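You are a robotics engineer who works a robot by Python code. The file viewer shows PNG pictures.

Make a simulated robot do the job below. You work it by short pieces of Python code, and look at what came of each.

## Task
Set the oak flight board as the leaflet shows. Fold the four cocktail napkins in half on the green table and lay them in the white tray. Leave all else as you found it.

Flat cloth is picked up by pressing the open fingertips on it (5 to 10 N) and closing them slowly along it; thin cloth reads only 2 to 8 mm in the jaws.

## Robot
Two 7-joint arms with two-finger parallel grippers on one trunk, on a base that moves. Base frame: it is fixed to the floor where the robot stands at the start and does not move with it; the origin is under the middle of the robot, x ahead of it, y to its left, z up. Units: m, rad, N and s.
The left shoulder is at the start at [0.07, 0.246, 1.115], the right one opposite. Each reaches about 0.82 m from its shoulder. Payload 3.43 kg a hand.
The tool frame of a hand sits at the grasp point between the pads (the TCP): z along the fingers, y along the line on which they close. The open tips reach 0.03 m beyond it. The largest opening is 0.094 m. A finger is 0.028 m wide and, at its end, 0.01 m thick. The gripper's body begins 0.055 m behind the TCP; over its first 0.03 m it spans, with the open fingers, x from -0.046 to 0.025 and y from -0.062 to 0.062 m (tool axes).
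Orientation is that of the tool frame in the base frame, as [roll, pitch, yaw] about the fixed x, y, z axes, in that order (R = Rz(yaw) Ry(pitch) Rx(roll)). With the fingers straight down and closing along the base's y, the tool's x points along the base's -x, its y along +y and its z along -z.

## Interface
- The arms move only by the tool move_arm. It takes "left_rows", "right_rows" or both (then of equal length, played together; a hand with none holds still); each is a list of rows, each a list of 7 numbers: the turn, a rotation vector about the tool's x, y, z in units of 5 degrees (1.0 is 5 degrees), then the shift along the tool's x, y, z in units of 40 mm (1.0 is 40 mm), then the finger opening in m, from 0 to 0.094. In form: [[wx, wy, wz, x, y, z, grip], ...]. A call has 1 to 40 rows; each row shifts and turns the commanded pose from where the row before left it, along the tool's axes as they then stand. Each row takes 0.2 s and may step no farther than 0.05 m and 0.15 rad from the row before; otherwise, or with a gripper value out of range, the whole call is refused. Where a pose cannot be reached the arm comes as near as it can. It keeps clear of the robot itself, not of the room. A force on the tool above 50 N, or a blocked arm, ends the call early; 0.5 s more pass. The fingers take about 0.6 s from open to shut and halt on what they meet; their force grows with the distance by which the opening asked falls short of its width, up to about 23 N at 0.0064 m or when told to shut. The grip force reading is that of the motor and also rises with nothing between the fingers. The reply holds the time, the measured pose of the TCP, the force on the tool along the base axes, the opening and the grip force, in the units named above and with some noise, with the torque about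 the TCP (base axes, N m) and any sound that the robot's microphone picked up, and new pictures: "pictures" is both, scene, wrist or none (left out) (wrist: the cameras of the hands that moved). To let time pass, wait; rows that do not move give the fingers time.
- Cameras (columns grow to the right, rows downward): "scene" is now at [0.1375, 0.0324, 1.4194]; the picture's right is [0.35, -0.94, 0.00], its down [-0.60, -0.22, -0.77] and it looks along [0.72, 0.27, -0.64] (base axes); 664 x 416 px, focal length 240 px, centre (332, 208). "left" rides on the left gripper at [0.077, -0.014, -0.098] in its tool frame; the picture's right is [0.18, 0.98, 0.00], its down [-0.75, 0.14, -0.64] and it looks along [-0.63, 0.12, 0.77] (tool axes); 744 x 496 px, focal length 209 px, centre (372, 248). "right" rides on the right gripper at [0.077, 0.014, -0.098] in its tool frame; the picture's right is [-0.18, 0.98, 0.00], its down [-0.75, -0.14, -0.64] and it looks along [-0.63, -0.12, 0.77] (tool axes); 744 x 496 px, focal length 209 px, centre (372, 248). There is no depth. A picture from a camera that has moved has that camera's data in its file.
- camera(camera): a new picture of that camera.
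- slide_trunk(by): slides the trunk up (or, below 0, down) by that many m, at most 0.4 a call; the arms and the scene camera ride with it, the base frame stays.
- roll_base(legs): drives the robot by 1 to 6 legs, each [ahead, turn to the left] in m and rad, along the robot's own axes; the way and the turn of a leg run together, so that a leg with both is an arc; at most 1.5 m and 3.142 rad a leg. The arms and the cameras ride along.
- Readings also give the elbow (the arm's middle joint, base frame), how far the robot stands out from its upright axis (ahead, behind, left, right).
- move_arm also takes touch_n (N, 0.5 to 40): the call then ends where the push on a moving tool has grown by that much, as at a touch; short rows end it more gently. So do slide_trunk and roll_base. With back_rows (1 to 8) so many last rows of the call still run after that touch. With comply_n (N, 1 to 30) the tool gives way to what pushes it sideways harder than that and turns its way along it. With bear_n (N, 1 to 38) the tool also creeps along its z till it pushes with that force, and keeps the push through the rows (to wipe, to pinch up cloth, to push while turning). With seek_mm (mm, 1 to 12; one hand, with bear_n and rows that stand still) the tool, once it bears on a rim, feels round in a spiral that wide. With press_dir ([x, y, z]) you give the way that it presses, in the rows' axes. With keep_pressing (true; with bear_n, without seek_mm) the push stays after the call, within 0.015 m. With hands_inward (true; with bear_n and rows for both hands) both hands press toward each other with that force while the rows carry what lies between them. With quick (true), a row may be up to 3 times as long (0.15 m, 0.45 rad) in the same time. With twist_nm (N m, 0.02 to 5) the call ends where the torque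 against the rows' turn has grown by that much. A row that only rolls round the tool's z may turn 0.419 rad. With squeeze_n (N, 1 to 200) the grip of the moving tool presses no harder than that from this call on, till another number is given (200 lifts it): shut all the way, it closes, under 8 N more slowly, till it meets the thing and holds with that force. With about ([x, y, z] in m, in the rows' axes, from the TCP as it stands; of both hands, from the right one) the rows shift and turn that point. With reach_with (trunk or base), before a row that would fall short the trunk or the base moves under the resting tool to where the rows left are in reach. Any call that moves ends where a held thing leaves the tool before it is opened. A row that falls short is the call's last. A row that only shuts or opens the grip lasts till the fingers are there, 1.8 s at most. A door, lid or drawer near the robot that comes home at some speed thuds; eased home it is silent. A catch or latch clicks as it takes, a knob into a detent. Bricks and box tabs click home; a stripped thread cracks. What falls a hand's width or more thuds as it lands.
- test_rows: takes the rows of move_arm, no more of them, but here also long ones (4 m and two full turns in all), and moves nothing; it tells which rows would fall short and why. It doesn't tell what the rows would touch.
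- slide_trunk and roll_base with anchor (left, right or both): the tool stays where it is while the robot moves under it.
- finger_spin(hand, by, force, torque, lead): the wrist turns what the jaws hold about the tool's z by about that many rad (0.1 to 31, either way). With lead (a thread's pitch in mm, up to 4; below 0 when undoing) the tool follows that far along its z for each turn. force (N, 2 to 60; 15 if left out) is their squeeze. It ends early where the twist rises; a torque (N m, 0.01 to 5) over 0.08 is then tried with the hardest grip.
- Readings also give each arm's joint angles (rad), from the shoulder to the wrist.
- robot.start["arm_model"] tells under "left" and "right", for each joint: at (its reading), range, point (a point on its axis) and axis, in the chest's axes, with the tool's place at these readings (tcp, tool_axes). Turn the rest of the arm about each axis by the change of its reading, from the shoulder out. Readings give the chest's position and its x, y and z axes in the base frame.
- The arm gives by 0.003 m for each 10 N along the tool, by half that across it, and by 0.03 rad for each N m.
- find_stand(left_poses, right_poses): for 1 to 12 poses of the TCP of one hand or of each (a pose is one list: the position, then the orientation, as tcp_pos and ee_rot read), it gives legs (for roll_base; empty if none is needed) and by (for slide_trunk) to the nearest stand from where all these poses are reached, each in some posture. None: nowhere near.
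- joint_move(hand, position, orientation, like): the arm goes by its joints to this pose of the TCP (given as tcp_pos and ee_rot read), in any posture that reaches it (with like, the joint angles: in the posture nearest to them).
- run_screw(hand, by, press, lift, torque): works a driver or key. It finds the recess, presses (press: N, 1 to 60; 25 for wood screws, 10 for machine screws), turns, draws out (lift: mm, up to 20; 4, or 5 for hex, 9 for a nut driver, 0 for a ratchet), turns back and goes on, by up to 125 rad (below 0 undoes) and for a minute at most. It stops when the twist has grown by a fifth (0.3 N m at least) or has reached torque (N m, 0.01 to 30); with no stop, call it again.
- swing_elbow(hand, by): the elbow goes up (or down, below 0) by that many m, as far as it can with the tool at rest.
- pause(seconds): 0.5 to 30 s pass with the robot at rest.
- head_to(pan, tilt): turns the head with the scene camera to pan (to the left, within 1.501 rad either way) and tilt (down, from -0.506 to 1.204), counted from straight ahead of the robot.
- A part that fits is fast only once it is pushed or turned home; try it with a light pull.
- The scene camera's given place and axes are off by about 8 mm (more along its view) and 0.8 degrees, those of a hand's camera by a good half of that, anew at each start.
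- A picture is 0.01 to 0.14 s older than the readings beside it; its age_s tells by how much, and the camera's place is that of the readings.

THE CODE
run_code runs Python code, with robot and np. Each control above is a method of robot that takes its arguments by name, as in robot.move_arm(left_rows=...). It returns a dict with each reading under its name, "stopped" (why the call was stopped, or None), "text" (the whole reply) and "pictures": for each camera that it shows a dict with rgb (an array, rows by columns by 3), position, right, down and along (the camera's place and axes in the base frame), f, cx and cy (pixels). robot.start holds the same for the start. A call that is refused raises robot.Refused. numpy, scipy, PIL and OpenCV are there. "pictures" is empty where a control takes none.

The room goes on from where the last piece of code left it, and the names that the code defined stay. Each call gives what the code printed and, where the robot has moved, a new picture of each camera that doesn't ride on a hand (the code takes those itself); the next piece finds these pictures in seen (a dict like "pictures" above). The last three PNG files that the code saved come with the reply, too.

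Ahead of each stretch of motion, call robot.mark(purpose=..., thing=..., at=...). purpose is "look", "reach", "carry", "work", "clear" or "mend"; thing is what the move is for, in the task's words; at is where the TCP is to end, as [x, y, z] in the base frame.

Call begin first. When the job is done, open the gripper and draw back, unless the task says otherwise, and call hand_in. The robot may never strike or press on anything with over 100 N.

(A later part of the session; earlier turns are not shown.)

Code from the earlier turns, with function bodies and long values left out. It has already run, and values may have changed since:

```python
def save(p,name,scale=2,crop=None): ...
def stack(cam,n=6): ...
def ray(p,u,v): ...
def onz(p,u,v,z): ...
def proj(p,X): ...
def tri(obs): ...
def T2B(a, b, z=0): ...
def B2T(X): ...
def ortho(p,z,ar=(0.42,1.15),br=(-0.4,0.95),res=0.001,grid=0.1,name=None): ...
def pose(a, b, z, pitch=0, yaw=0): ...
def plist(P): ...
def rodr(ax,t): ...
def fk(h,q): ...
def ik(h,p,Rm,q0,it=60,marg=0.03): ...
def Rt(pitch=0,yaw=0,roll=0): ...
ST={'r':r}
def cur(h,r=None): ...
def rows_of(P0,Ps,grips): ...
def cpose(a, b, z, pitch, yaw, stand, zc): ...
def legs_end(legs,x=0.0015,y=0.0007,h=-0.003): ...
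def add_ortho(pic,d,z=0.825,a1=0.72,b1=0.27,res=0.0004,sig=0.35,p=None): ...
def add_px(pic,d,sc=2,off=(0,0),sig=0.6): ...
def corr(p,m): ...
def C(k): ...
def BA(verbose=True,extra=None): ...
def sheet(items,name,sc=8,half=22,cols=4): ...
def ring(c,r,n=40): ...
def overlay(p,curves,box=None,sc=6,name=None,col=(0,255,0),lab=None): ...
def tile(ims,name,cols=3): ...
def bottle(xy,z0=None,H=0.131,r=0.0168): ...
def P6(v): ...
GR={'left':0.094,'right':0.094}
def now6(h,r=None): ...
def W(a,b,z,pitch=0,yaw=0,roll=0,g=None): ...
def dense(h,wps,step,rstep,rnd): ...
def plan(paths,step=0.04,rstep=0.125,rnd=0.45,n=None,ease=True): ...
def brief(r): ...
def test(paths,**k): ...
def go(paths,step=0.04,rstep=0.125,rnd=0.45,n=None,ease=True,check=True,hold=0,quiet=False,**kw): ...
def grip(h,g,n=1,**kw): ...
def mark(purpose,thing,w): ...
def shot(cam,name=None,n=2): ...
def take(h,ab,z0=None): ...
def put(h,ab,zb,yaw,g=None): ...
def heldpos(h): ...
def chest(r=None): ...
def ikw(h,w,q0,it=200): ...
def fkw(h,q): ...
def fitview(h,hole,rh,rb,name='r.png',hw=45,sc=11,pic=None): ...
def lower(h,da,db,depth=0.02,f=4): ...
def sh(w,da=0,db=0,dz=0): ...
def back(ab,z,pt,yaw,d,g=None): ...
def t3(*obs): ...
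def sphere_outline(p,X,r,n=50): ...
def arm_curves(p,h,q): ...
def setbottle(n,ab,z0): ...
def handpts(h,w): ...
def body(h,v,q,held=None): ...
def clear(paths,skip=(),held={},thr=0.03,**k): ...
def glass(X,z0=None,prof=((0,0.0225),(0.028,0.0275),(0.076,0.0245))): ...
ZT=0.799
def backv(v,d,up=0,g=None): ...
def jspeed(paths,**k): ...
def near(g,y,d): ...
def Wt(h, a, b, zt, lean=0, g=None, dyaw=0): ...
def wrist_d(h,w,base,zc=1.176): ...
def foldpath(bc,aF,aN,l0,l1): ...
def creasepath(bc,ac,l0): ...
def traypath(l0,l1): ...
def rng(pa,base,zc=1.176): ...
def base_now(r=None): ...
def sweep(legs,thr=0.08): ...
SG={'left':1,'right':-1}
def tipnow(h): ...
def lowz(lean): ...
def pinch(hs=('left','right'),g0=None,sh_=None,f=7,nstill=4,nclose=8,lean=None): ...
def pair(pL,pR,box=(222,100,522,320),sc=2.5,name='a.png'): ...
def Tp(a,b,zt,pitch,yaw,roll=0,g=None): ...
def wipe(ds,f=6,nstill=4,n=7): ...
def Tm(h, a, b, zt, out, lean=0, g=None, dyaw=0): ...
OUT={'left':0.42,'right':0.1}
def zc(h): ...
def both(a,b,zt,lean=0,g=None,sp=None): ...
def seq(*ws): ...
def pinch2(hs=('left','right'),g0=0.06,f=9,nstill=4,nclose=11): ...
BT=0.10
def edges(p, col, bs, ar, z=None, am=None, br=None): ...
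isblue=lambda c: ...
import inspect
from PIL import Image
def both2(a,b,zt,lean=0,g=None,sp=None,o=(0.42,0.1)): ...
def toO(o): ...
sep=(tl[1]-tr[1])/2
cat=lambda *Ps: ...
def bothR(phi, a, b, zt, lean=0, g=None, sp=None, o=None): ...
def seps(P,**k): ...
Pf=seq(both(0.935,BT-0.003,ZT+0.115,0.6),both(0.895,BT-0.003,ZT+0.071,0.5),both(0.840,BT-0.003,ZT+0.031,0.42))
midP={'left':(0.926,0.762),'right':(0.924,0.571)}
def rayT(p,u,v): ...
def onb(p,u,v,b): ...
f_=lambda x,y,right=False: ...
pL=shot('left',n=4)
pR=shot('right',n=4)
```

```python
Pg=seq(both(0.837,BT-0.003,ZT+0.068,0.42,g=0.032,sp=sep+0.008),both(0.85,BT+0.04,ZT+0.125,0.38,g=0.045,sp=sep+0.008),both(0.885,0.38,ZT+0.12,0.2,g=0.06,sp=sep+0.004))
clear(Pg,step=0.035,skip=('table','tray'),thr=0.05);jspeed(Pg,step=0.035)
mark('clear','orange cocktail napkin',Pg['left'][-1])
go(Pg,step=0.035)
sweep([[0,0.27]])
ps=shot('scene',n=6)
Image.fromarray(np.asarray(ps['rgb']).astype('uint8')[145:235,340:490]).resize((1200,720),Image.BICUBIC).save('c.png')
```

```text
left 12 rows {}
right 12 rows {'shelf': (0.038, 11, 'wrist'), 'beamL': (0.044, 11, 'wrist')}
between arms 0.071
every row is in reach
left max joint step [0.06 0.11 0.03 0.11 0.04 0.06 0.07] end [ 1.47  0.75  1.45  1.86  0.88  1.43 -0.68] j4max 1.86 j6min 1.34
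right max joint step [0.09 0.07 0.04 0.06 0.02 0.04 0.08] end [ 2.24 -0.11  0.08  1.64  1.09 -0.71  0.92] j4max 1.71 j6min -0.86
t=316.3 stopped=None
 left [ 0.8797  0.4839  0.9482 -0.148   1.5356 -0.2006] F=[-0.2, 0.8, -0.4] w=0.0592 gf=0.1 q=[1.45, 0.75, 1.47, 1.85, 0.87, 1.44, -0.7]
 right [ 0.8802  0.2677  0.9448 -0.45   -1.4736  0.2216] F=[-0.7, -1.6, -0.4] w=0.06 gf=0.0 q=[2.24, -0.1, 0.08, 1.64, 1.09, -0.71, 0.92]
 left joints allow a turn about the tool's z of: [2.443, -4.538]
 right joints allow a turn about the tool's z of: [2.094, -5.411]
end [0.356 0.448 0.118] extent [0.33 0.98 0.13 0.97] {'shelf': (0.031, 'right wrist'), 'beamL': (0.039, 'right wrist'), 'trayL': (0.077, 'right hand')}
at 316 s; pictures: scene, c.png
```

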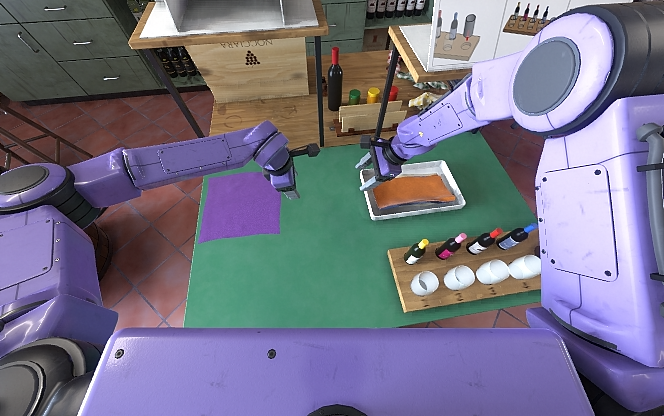

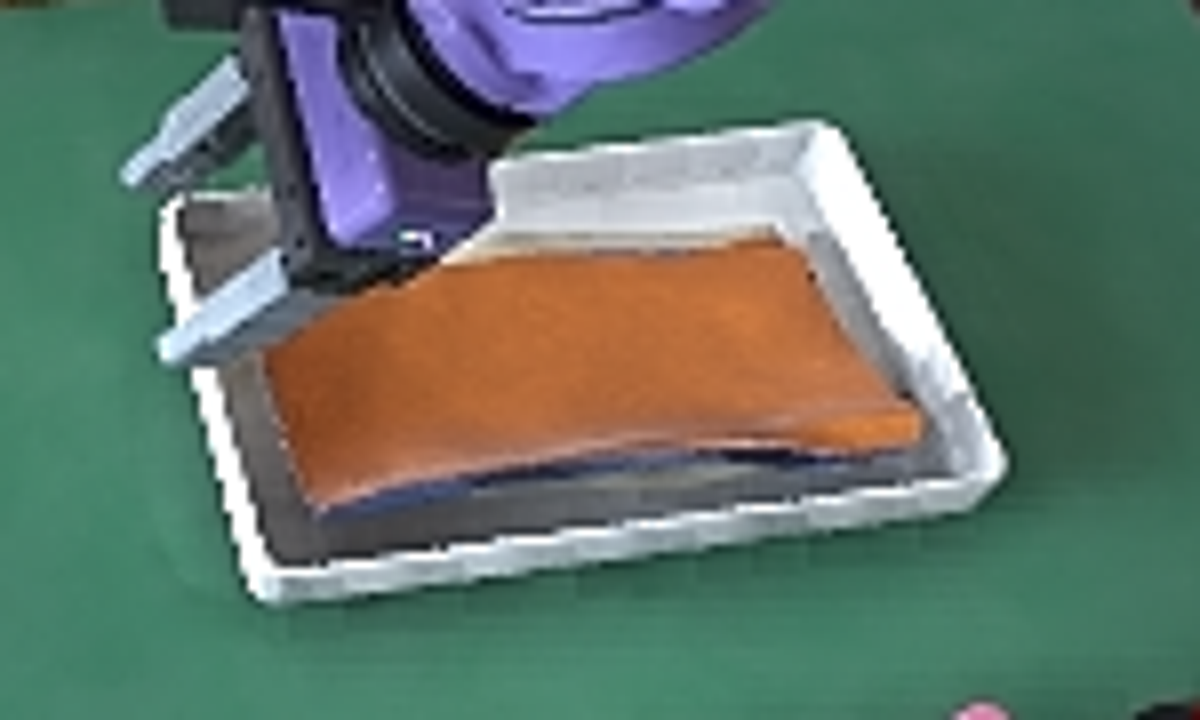

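```python
mid={'left':(0.926,0.762),'right':(0.924,0.571)}
Ph={h:[Tm(h,*mid[h],zc(h)+0.025,OUT[h],g=0.06)] for h in SG}
mark('reach','purple cocktail napkin',Ph['left'][-1])
r=robot.roll_base(legs=[[0,0.27]]);ST['r']=r;brief(r);print(r['stopped'],base_now())
print(tipnow('left'),tipnow('right'))
Ph=cat(seq(both(0.918,0.63,ZT+0.07,0.05,g=0.06,sp=0.097)),Ph)
Pt=cat(Ph,{h:[Tm(h,*mid[h],zc(h)-0.003,OUT[h],g=0.06)] for h in SG})
clear(Pt,step=0.035,skip=('table',),thr=0.05);jspeed(Pt,step=0.035)
```

```text
t=317.8 stopped=None
 left [ 0.8513  0.6228  0.9479 -0.145   1.8076 -0.2006] F=[-0.8, 1.0, -0.2] w=0.0592 gf=0.2 q=[1.45, 0.75, 1.47, 1.85, 0.87, 1.44, -0.7]
 right [ 0.9097  0.4142  0.9442 -0.45   -1.2006  0.2216] F=[-0.5, -1.2, -0.8] w=0.06 gf=0.1 q=[2.24, -0.1, 0.08, 1.64, 1.09, -0.7, 0.92]
None (np.float64(0.35674040346542313), np.float64(0.4478340479857769), np.float64(0.1187680431317128))
[0.8581 0.62   0.9188] [0.9112 0.4284 0.9178]
left 8 rows {}
right 8 rows {}
between arms 0.061
every row is in reach
left max joint step [0.05 0.04 0.01 0.14 0.09 0.03 0.19] end [ 1.28  0.6   1.44  1.02  1.28  1.36 -1.69] j4max 1.85 j6min 1.36
right max joint step [0.11 0.07 0.02 0.14 0.12 0.01 0.14] end [ 1.72 -0.37  0.08  0.98  0.87 -0.72  1.71] j4max 1.64 j6min -0.72
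at 318 s; pictures: scene
```

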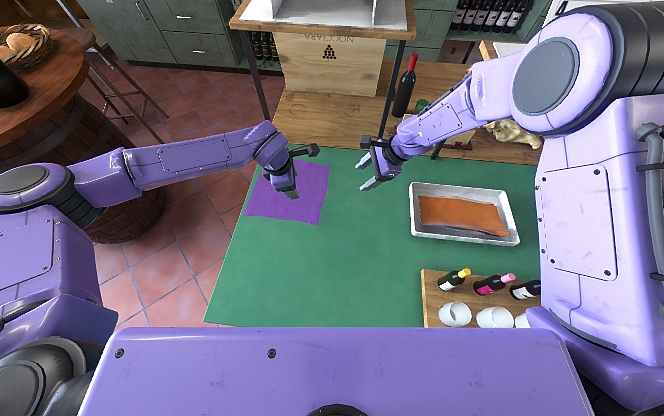

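```python
go(Ph,step=0.035)
pL=shot('left');pR=shot('right')
ortho(pL,ZT+0.002,ar=(0.76,1.10),br=(0.5,0.84),res=0.0006,grid=0.05,name='a.png')
ortho(pR,ZT+0.002,ar=(0.76,1.10),br=(0.5,0.84),res=0.0006,grid=0.05,name='b.png')
print(tipnow('left'),tipnow('right'))
```

```text
t=319.8 stopped=None
 left [ 0.9251  0.7668  0.8574 -0.155   1.5726  0.0036] F=[-0.5, 0.3, 0.3] w=0.0592 gf=0.1 q=[1.33, 0.64, 1.44, 1.09, 1.28, 1.41, -1.67]
 right [ 0.9237  0.5585  0.8589 -0.456  -1.5726 -0.0016] F=[-0.4, -1.5, 0.1] w=0.06 gf=0.1 q=[1.8, -0.3, 0.22, 1.05, 0.65, -0.69, 1.82]
 left joints allow a turn about the tool's z of: [1.222, -4.712]
 right joints allow a turn about the tool's z of: [1.222, -5.76]
[0.925  0.7622 0.8278] [0.9236 0.5717 0.832 ]
at 320 s; pictures: scene, a.png, b.png
```

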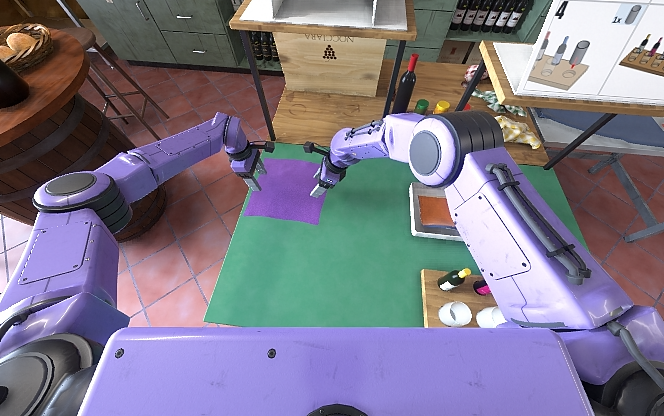

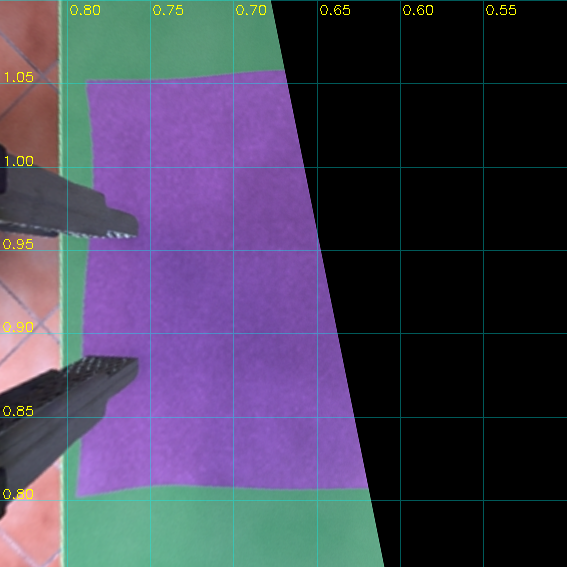

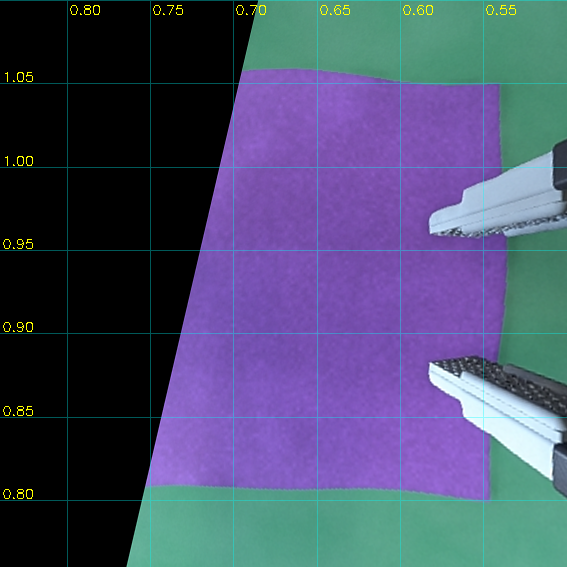

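```python
mid={'left':(0.9295,0.761),'right':(0.926,0.570)}
Pd={h:[Tm(h,*mid[h],zc(h)+0.003,OUT[h],g=0.06)] for h in SG}
mark('reach','purple cocktail napkin',Pd['left'][-1])
go(Pd,step=0.009)
print(tipnow('left'),tipnow('right'))
mark('work','purple cocktail napkin',Pd['left'][-1])
pinch2(f=8,nclose=8)
pL=shot('left');pR=shot('right');pair(pL,pR)
```

```text
t=321.1 stopped=None
 left [ 0.9304  0.7656  0.8362 -0.145   1.5726 -0.0036] F=[-0.8, 0.7, 0.5] w=0.0592 gf=0.1 q=[1.3, 0.59, 1.44, 1.02, 1.28, 1.37, -1.68]
 right [ 0.9263  0.556   0.8368 -0.464  -1.5726 -0.0036] F=[-0.6, -1.4, -0.3] w=0.06 gf=0.1 q=[1.72, -0.26, 0.26, 0.99, 0.57, -0.67, 1.83]
 left joints allow a turn about the tool's z of: [1.222, -5.061]
 right joints allow a turn about the tool's z of: [1.222, -5.585]
[0.9305 0.7613 0.8065] [0.9262 0.5695 0.81  ]
t=330.3 stopped=None
 left [ 0.9294  0.7629  0.8331 -0.145   1.5706 -0.0086] F=[-0.9, -1.7, 8.7] w=0.0084 gf=3.0 q=[1.29, 0.58, 1.44, 1.0, 1.29, 1.36, -1.68]
 right [ 0.927   0.5593  0.8343 -0.468  -1.5696  0.0056] F=[0.0, -2.4, 8.0] w=0.0021 gf=9.3 q=[1.69, -0.27, 0.25, 0.95, 0.57, -0.68, 1.83]
 left_mean force: [-1.2, -0.47, 7.69]
 right_mean force: [-0.29, -2.3, 7.49]
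 left joints allow a turn about the tool's z of: [1.222, -4.712]
 right joints allow a turn about the tool's z of: [1.222, -5.585]
{'left': array([0.9296, 0.7586, 0.8034]), 'right': array([0.9271, 0.5728, 0.8075])}
at 330 s; pictures: scene, a.png
```

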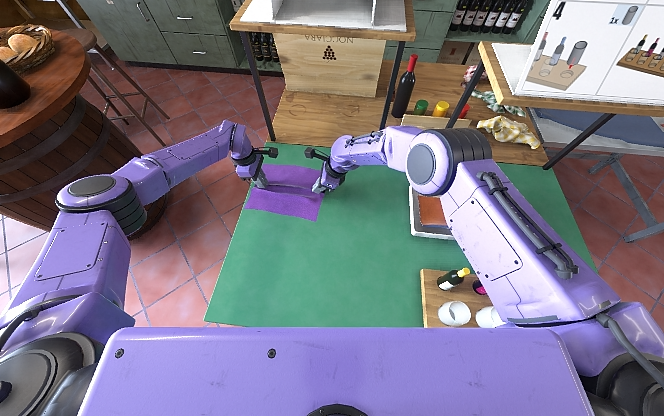

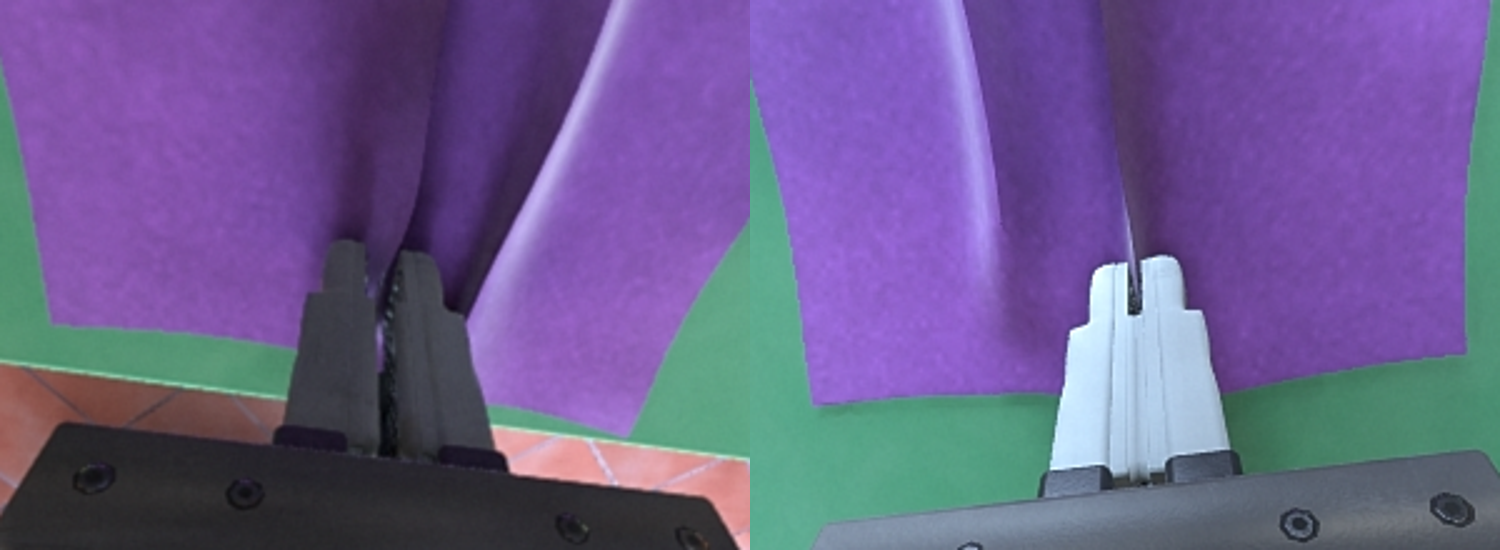

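```python
pL=shot('left',n=4);pR=shot('right',n=4)
ortho(pL,ZT+0.002,ar=(0.76,1.10),br=(0.5,0.84),res=0.0005,grid=0.05,name='a.png')
ortho(pR,ZT+0.002,ar=(0.76,1.10),br=(0.5,0.84),res=0.0005,grid=0.05,name='b.png')
ps=shot('scene',n=6)
Image.fromarray(np.asarray(ps['rgb']).astype('uint8')[150:230,235:345]).resize((1100,800),Image.BICUBIC).save('c.png')
```

```text
at 330 s; pictures: a.png, b.png, c.png
```

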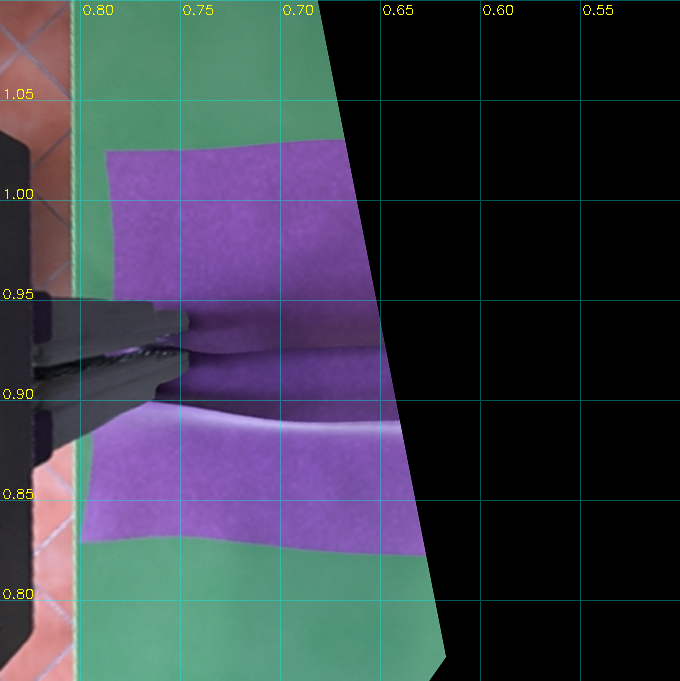

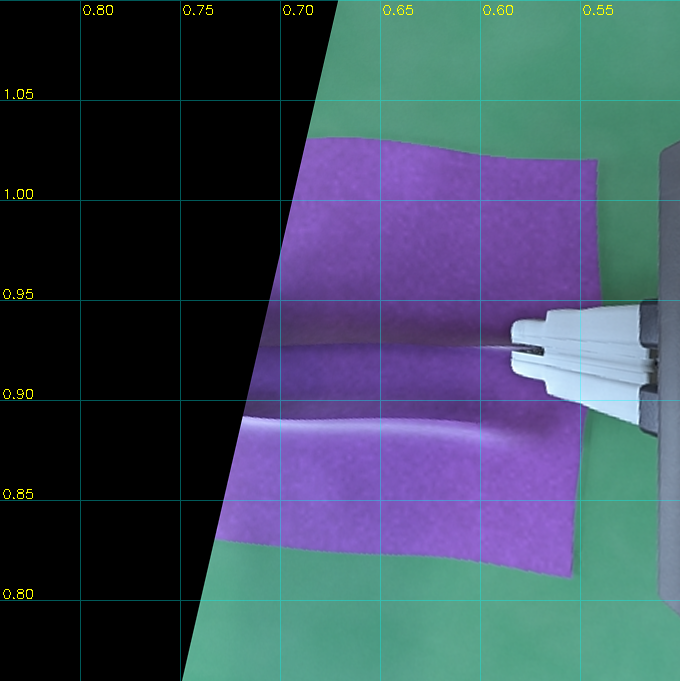

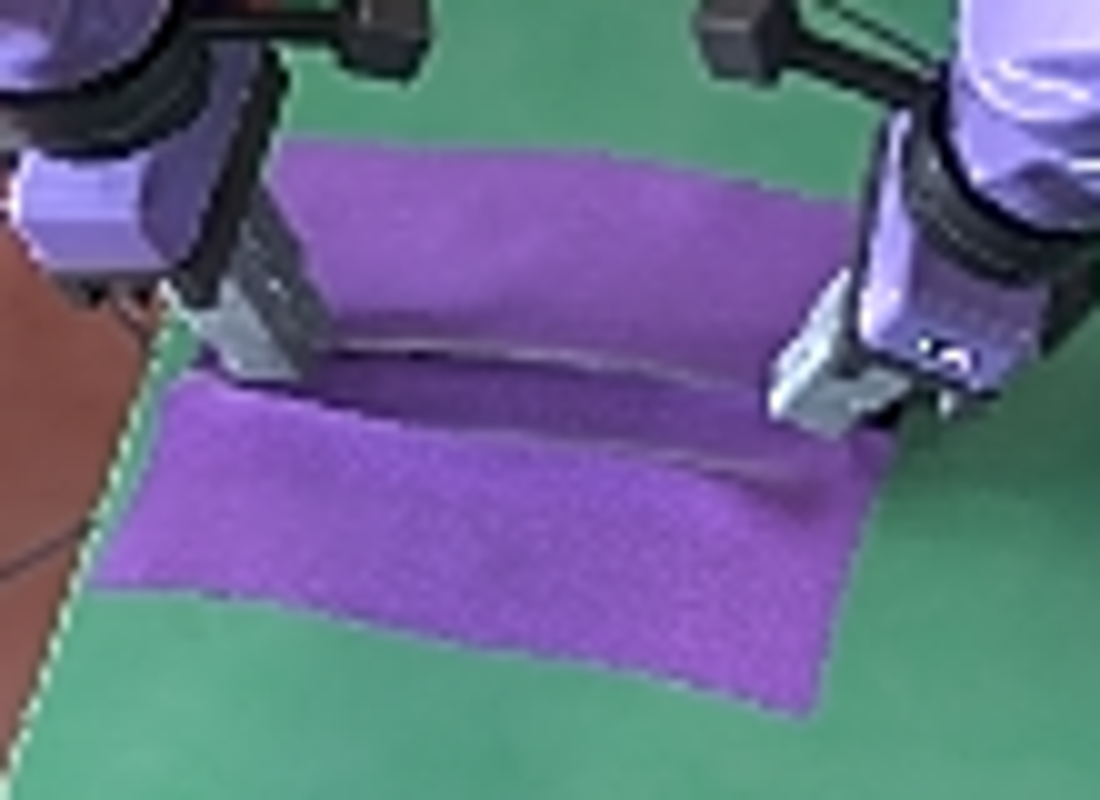

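```python
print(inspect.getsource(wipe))
W={'left':(0.850,0.758),'right':(0.842,0.580)}
Pw={h:[Tm(h,*tipnow(h)[:2],zc(h)+0.03,OUT[h],g=0.03),Tm(h,W[h][0]+0.012,W[h][1],zc(h)+0.032,OUT[h],g=0.012),Tm(h,*W[h],zc(h)+0.012,OUT[h],g=0.0),Tm(h,*W[h],zc(h)+0.003,OUT[h],g=0.0)] for h in SG}
Pt={h:Pw[h]+[Tm(h,W[h][0]-0.08,W[h][1],zc(h)-0.002,OUT[h],g=0.0)] for h in SG}
clear(Pt,step=0.02,skip=('table',));jspeed(Pt,step=0.02)
```

```text
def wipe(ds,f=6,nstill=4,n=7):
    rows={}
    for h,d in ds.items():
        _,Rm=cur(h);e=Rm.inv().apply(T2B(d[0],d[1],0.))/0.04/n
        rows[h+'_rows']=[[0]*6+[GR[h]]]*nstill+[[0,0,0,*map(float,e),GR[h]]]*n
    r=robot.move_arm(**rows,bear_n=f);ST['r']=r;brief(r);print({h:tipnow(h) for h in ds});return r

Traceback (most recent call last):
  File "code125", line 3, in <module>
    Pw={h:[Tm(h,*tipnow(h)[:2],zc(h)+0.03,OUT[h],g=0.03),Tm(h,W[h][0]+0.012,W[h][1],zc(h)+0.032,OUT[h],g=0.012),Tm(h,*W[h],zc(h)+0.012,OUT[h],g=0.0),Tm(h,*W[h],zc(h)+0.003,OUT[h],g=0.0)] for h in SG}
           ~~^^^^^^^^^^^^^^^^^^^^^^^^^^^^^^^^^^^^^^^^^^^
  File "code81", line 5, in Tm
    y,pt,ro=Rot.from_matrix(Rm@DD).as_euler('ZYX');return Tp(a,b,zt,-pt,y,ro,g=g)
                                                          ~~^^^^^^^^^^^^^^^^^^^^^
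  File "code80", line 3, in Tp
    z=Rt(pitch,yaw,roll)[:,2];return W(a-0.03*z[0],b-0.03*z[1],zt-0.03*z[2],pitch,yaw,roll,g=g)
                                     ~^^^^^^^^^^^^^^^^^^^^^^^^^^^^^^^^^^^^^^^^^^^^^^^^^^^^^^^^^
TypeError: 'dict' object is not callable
at 330 s; pictures: none, as the robot has not moved
```

```python
WP=W
def W(a,b,z,pitch=0,yaw=0,roll=0,g=None): return np.array([a,b,z,pitch,yaw,roll,np.nan if g is None else g])
Pw={h:[Tm(h,*tipnow(h)[:2],zc(h)+0.03,OUT[h],g=0.03),Tm(h,WP[h][0]+0.012,WP[h][1],zc(h)+0.032,OUT[h],g=0.012),Tm(h,*WP[h],zc(h)+0.012,OUT[h],g=0.0),Tm(h,*WP[h],zc(h)+0.003,OUT[h],g=0.0)] for h in SG}
Pt={h:Pw[h]+[Tm(h,WP[h][0]-0.08,WP[h][1],zc(h)-0.002,OUT[h],g=0.0)] for h in SG}
clear(Pt,step=0.02,skip=('table',));jspeed(Pt,step=0.02)
```

```text
left 12 rows {}
right 12 rows {}
between arms 0.052
every row is in reach
left max joint step [0.03 0.07 0.01 0.11 0.03 0.04 0.06] end [ 1.26  1.08  1.36  1.8   1.09  1.24 -1.3 ] j4max 1.8 j6min 1.24
right max joint step [0.06 0.01 0.03 0.1  0.01 0.07 0.03] end [ 1.93 -0.24  0.48  1.66  0.53 -0.09  1.56] j4max 1.66 j6min -0.69
at 330 s; pictures: scene
```

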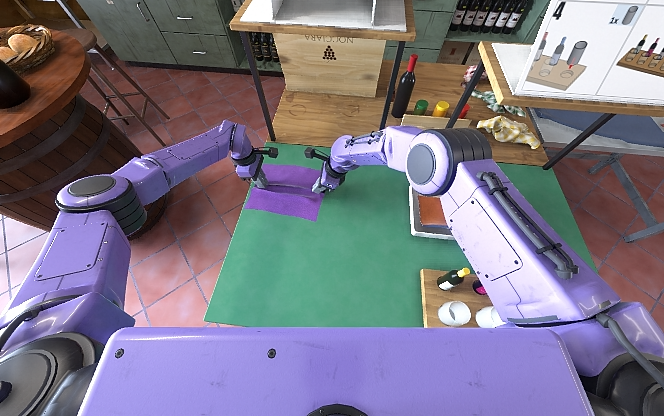

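```python
mark('mend','purple cocktail napkin',Pw['left'][-1])
go({h:[Tm(h,*tipnow(h)[:2],zc(h)+0.003,OUT[h],g=0.028)] for h in SG},n=1,hold=2,quiet=True)
go(Pw,step=0.02)
pL=shot('left');pR=shot('right')
ortho(pL,ZT+0.002,ar=(0.76,1.10),br=(0.5,0.84),res=0.0006,grid=0.05,name='a.png')
ortho(pR,ZT+0.002,ar=(0.76,1.10),br=(0.5,0.84),res=0.0006,grid=0.05,name='b.png')
```

```text
t=333.3 stopped=None
 left [ 0.8498  0.7631  0.8339 -0.154   1.5686 -0.0016] F=[-0.3, 0.5, 0.6] w=0.0 gf=18.0 q=[1.3, 0.86, 1.38, 1.48, 1.21, 1.28, -1.45]
 right [ 0.841   0.5671  0.8362 -0.459  -1.5706 -0.0036] F=[-0.1, -0.7, -0.4] w=0.0 gf=16.5 q=[1.88, -0.27, 0.37, 1.4, 0.57, -0.36, 1.68]
 left joints allow a turn about the tool's z of: [1.571, -4.887]
 right joints allow a turn about the tool's z of: [1.047, -5.934]
at 333 s; pictures: scene, a.png, b.png
```

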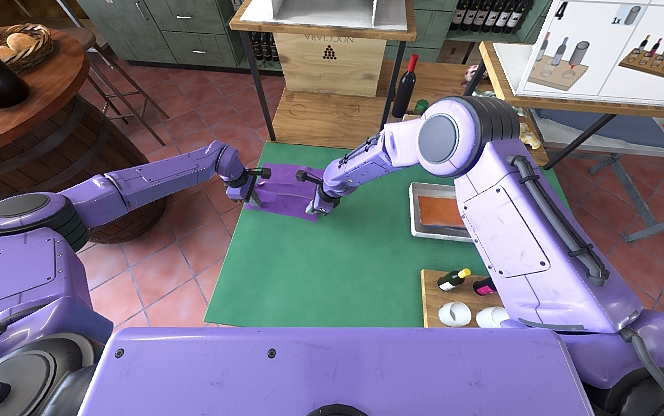

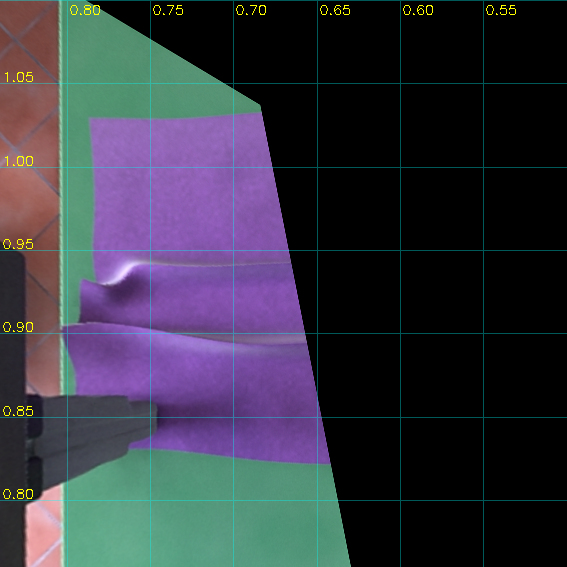

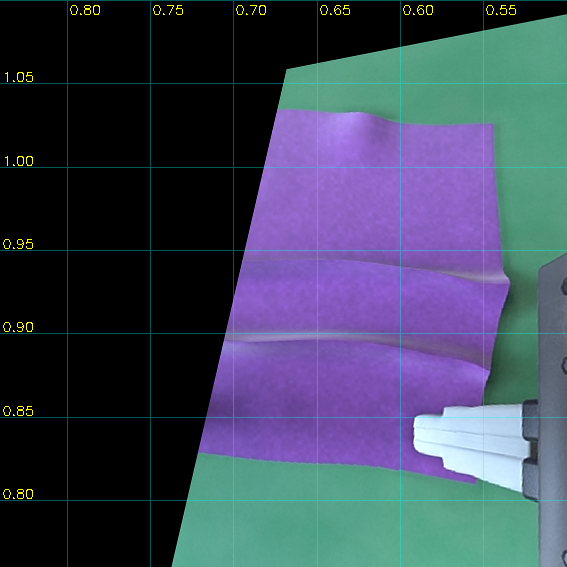

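```python
mark('mend','purple cocktail napkin',Tm('left',0.765,0.746,zc('left'),OUT['left']))
wipe({'left':(-0.088,-0.012),'right':(-0.078,-0.015)},f=6,nstill=4,n=8)
pL=shot('left');pR=shot('right')
ortho(pL,ZT+0.002,ar=(0.70,1.04),br=(0.5,0.84),res=0.0006,grid=0.05,name='a.png')
ortho(pR,ZT+0.002,ar=(0.70,1.04),br=(0.5,0.84),res=0.0006,grid=0.05,name='b.png')
```

```text
t=336.3 stopped=None
 left [ 0.7638  0.7507  0.8331 -0.152   1.5676 -0.0086] F=[2.2, 2.8, 5.1] w=0.0 gf=18.2 q=[1.3, 1.08, 1.32, 1.86, 1.08, 1.22, -1.23]
 right [ 0.7669  0.5544  0.8342 -0.462  -1.5696  0.0106] F=[6.3, 2.0, 10.8] w=0.0 gf=17.0 q=[1.94, -0.19, 0.49, 1.7, 0.52, -0.06, 1.52]
 left joints allow a turn about the tool's z of: [1.745, -4.363]
 right joints allow a turn about the tool's z of: [2.094, -6.283]
{'left': array([0.764 , 0.7461, 0.8034]), 'right': array([0.7672, 0.5678, 0.8073])}
at 336 s; pictures: scene, a.png, b.png
```

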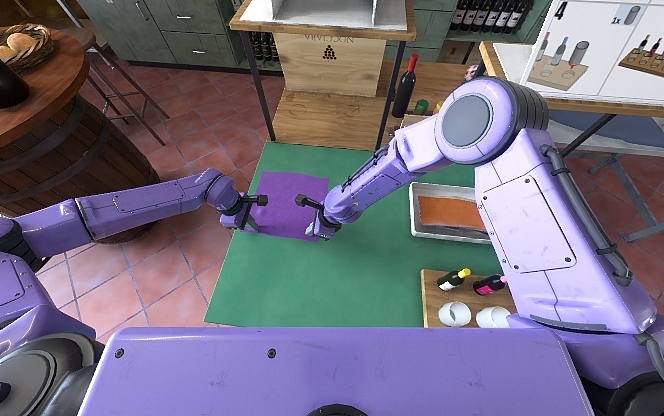

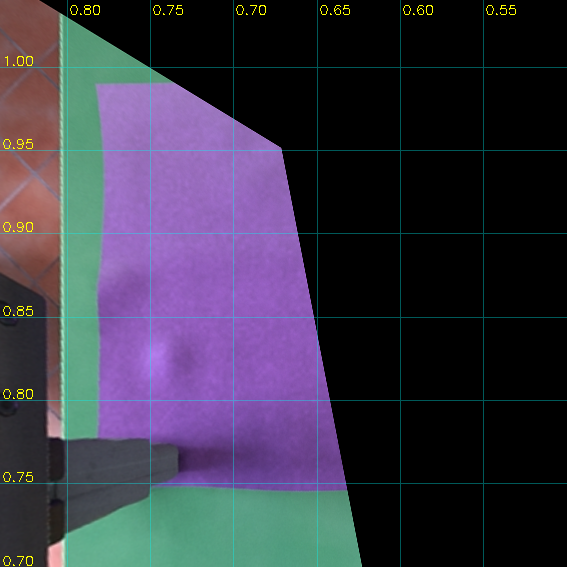

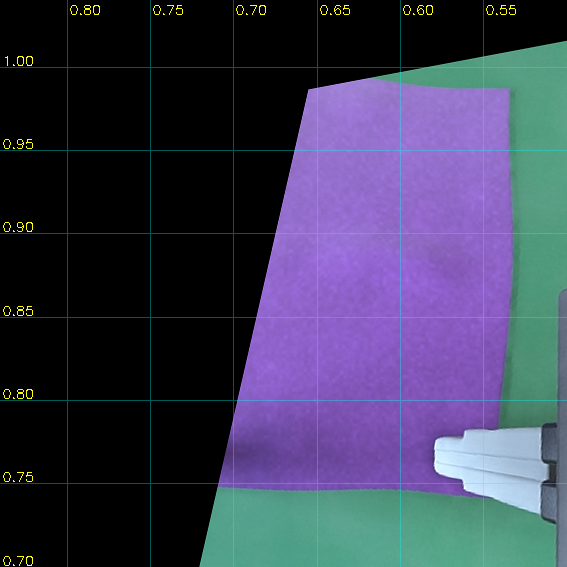

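```python
mid={'left':(0.868,0.752),'right':(0.865,0.564)};g0=0.054
Pd={h:[Tm(h,tipnow(h)[0]+0.003,tipnow(h)[1],zc(h)+0.02,OUT[h],g=0.008),Tm(h,mid[h][0]-0.01,mid[h][1],zc(h)+0.025,OUT[h],g=g0),Tm(h,*mid[h],zc(h)+0.014,OUT[h],g=g0)] for h in SG}
mark('mend','purple cocktail napkin',Tm('left',*mid['left'],zc('left'),OUT['left']))
go(Pd,step=0.02,quiet=True)
Pd={h:[Tm(h,*mid[h],zc(h)+0.002,OUT[h],g=g0)] for h in SG}
go(Pd,step=0.009)
print(tipnow('left'),tipnow('right'))
pL=shot('left');pR=shot('right')
ortho(pL,ZT+0.002,ar=(0.70,1.04),br=(0.5,0.84),res=0.0006,grid=0.05,name='a.png')
ortho(pR,ZT+0.002,ar=(0.70,1.04),br=(0.5,0.84),res=0.0006,grid=0.05,name='b.png')
```

```text
t=339.4 stopped=None
 left [ 0.868   0.7562  0.8343 -0.147   1.5746  0.0004] F=[-0.9, 0.4, 0.2] w=0.053 gf=0.1 q=[1.31, 0.8, 1.38, 1.4, 1.23, 1.3, -1.46]
 right [ 0.8655  0.5503  0.8354 -0.461  -1.5746 -0.0036] F=[-0.6, -1.7, -0.2] w=0.053 gf=0.0 q=[1.86, -0.24, 0.33, 1.34, 0.59, -0.43, 1.67]
 left joints allow a turn about the tool's z of: [1.571, -4.538]
 right joints allow a turn about the tool's z of: [1.396, -5.934]
[0.868  0.7518 0.8046] [0.8655 0.5636 0.8085]
at 339 s; pictures: scene, a.png, b.png
```

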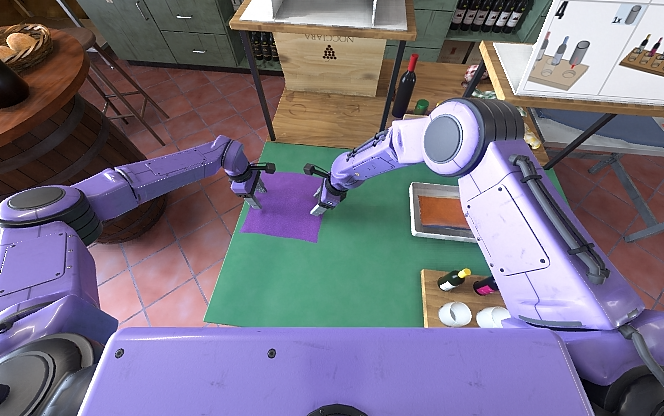

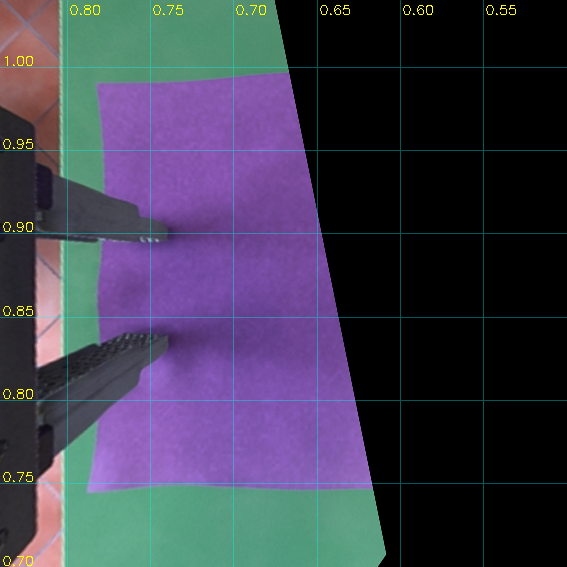

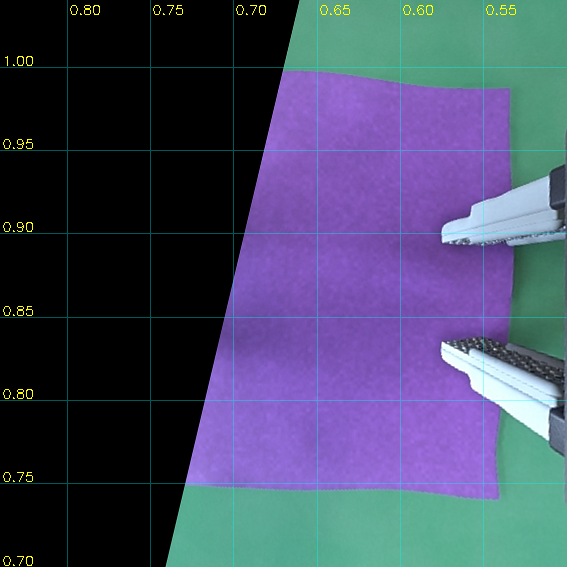

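```python
mark('work','purple cocktail napkin',Pd['left'][-1])
pinch2(g0=g0,f=9,nclose=8)
pL=shot('left');pR=shot('right');pair(pL,pR,name='c.png')
ortho(pL,ZT+0.002,ar=(0.70,1.04),br=(0.5,0.84),res=0.0006,grid=0.05,name='a.png')
ortho(pR,ZT+0.002,ar=(0.70,1.04),br=(0.5,0.84),res=0.0006,grid=0.05,name='b.png')
```

```text
t=347.4 stopped=None
 left [ 0.8674  0.7549  0.8329 -0.143   1.5776 -0.0056] F=[-2.5, 0.1, 8.6] w=0.0068 gf=2.6 q=[1.31, 0.79, 1.37, 1.39, 1.23, 1.29, -1.46]
 right [ 0.8643  0.5527  0.8343 -0.468  -1.5676  0.0036] F=[-0.3, -1.1, 9.3] w=0.0083 gf=3.6 q=[1.85, -0.24, 0.34, 1.32, 0.58, -0.43, 1.66]
 left_mean force: [-2.28, 0.51, 8.56]
 right_mean force: [-0.52, -1.64, 8.75]
 left joints allow a turn about the tool's z of: [1.571, -4.538]
 right joints allow a turn about the tool's z of: [1.396, -5.934]
{'left': array([0.8676, 0.7506, 0.8032]), 'right': array([0.8644, 0.5662, 0.8075])}
at 347 s; pictures: scene, c.png, a.png, b.png
```

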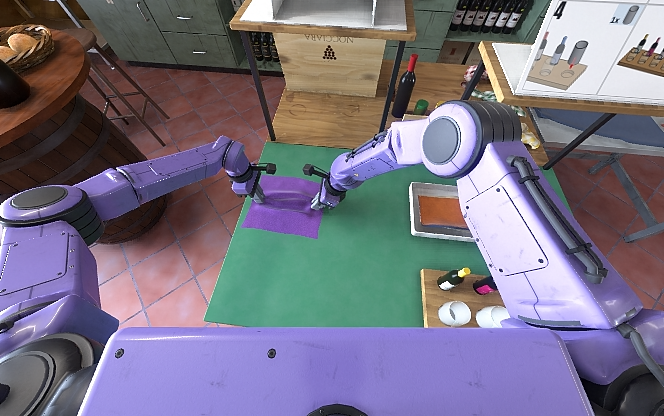

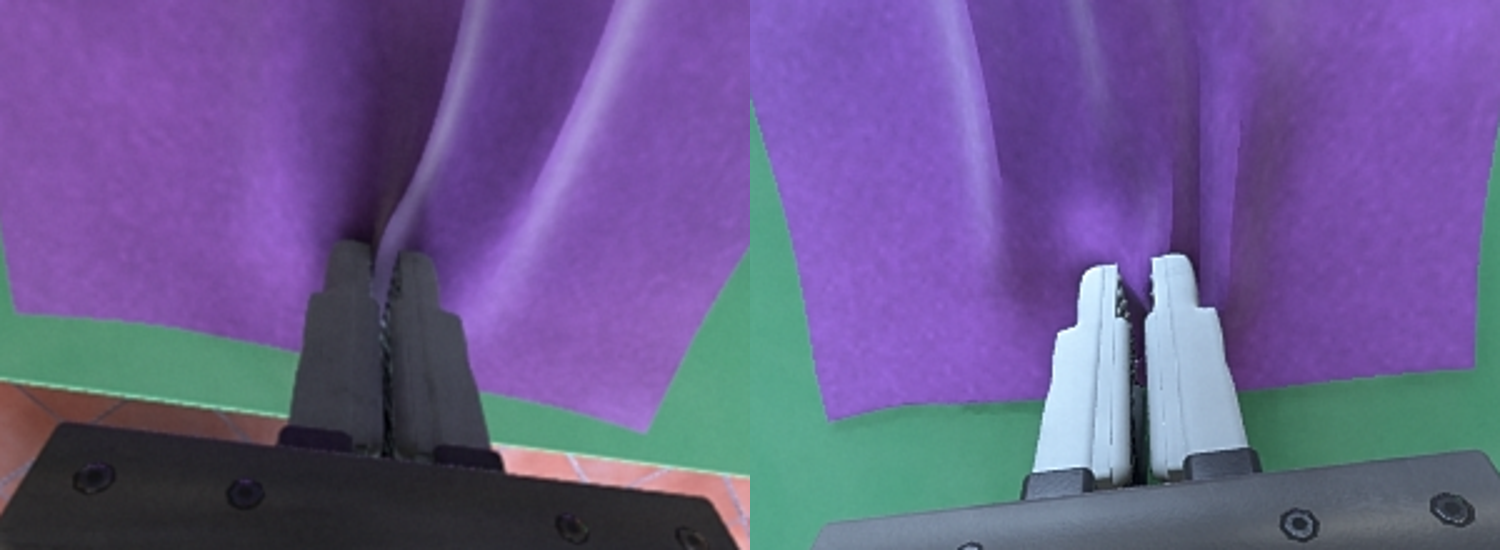

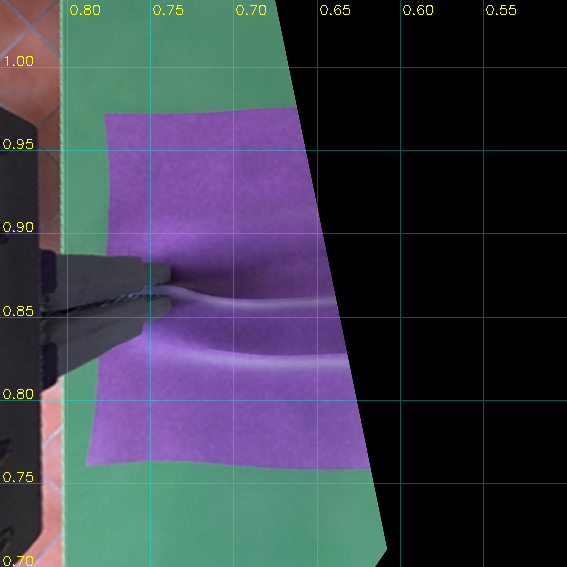

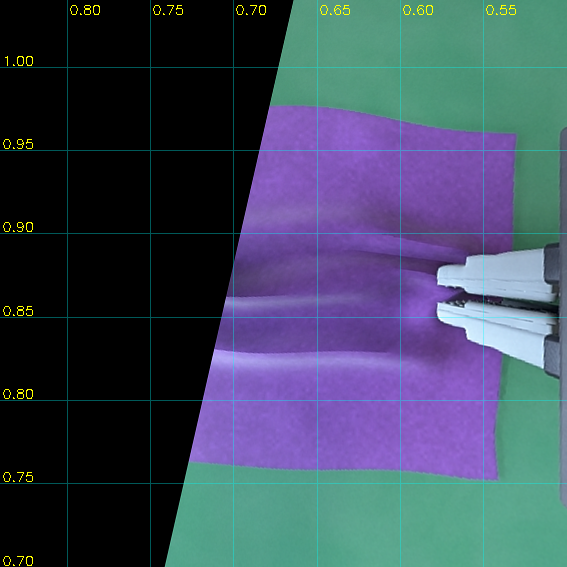

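```python
r=robot.move_arm(left_rows=[[0]*7]*2,right_rows=[[0]*7]*2);ST['r']=r;brief(r)
tl,tr=tipnow('left'),tipnow('right');bc=(tl[1]+tr[1])/2;sep=(tl[1]-tr[1])/2;print(bc,sep)
Pa=seq(both(0.866,bc,ZT+0.032,0.0))
mark('work','purple cocktail napkin',both(0.85,0.55,ZT+0.135,0.2)['left'])
go(Pa,step=0.01)
pL=shot('left');pR=shot('right');pair(pL,pR,name='c.png')
ortho(pL,ZT+0.002,ar=(0.70,1.04),br=(0.5,0.84),res=0.0006,grid=0.05,name='a.png')
ortho(pR,ZT+0.002,ar=(0.70,1.04),br=(0.5,0.84),res=0.0006,grid=0.05,name='b.png')
```

```text
t=347.9 stopped=None
 left [ 0.8674  0.7549  0.8329 -0.143   1.5776 -0.0056] F=[-2.7, -0.1, 9.6] w=0.0068 gf=1.9 q=[1.31, 0.79, 1.37, 1.39, 1.23, 1.29, -1.46]
 right [ 0.8643  0.5527  0.8343 -0.468  -1.5676  0.0056] F=[-0.6, -1.0, 9.7] w=0.0083 gf=3.2 q=[1.85, -0.24, 0.34, 1.32, 0.58, -0.43, 1.66]
 left_mean force: [-2.58, 0.12, 9.4]
 right_mean force: [-0.3, -0.92, 9.34]
 left joints allow a turn about the tool's z of: [1.571, -4.538]
 right joints allow a turn about the tool's z of: [1.396, -5.934]
0.6584121917800209 0.09219752411500337
t=349.3 stopped=None
 left [ 0.8664  0.7554  0.8561 -0.15    1.5726  0.0056] F=[-0.1, 0.6, -0.8] w=0.0021 gf=19.5 q=[1.36, 0.82, 1.37, 1.44, 1.24, 1.34, -1.47]
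 right [ 0.8671  0.5536  0.8526 -0.456  -1.5706 -0.0066] F=[-0.3, -0.8, -0.7] w=0.002 gf=16.9 q=[1.91, -0.25, 0.33, 1.35, 0.6, -0.47, 1.7]
 left joints allow a turn about the tool's z of: [1.571, -4.538]
 right joints allow a turn about the tool's z of: [1.222, -5.934]
at 349 s; pictures: scene, c.png, a.png, b.png
```

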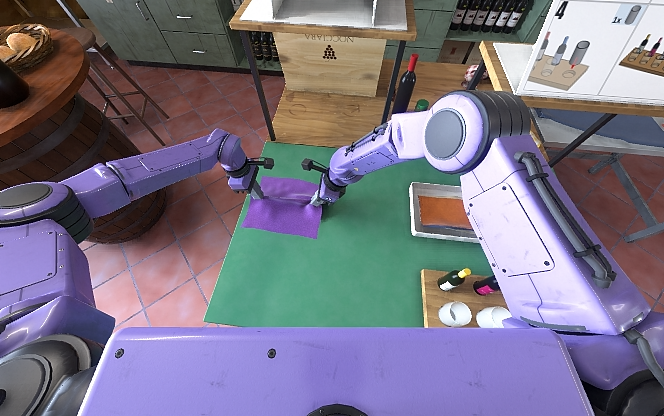

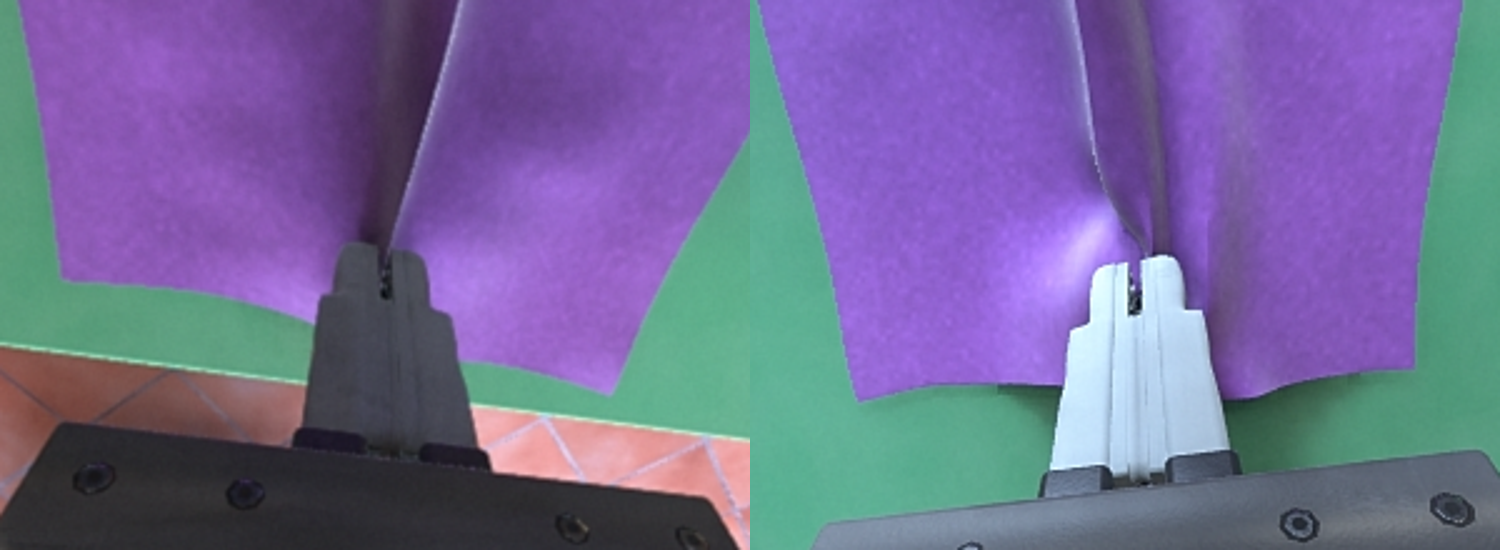

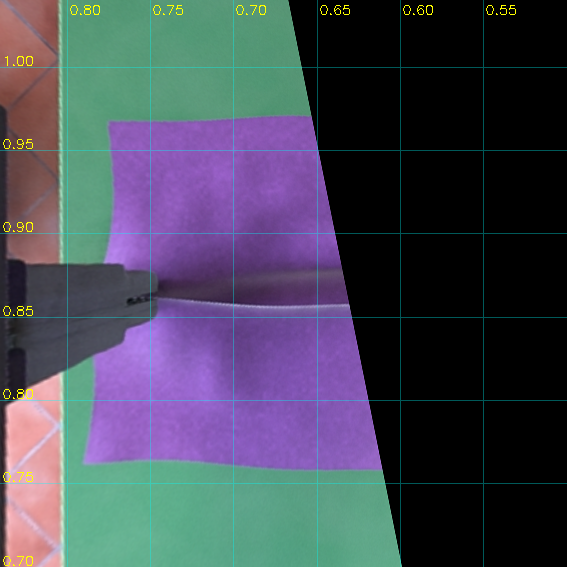

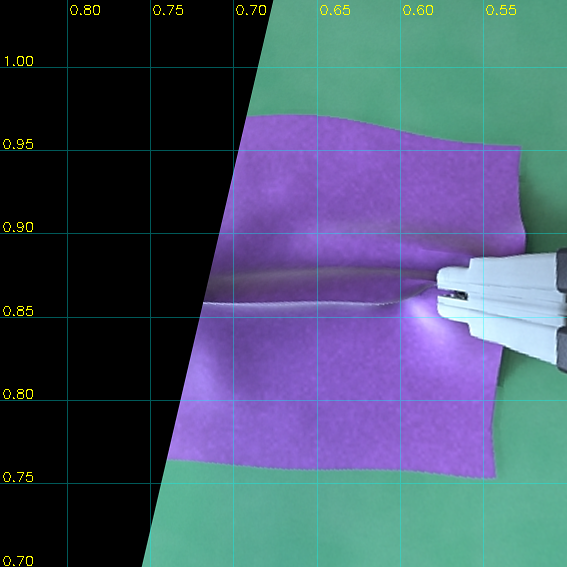

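```python
h='right';bR=bc-sep
mark('mend','purple cocktail napkin',Tm(h,0.853,bR,zc(h),OUT[h]))
go({h:[Tm(h,0.867,bR,zc(h)+0.009,OUT[h],g=0.0),Tm(h,0.865,bR,zc(h)+0.008,OUT[h],g=0.016),Tm(h,0.853,bR,zc(h)+0.007,OUT[h],g=0.044)]},step=0.006,hold=2)
pR=shot('right',n=4);pL=shot('left');pair(pL,pR,name='c.png')
ortho(pR,ZT+0.002,ar=(0.72,1.0),br=(0.5,0.74),res=0.0004,grid=0.02,name='b.png')
print(tipnow('right'))
```

```text
t=351.0 stopped=None
 left [ 0.8664  0.7553  0.8559 -0.15    1.5726  0.0056] F=[-0.1, 0.4, -1.0] w=0.0021 gf=20.1 q=[1.36, 0.82, 1.37, 1.44, 1.24, 1.34, -1.47]
 right [ 0.8525  0.5533  0.8421 -0.456  -1.5726  0.0016] F=[0.0, -1.2, 1.9] w=0.0437 gf=0.1 q=[1.9, -0.24, 0.35, 1.4, 0.59, -0.39, 1.66]
 left_mean force: [-0.19, 0.35, -0.81]
 right_mean force: [0.42, -1.47, 1.96]
 right joints allow a turn about the tool's z of: [1.222, -5.934]
[0.8526 0.5665 0.8152]
at 351 s; pictures: scene, c.png, b.png
```

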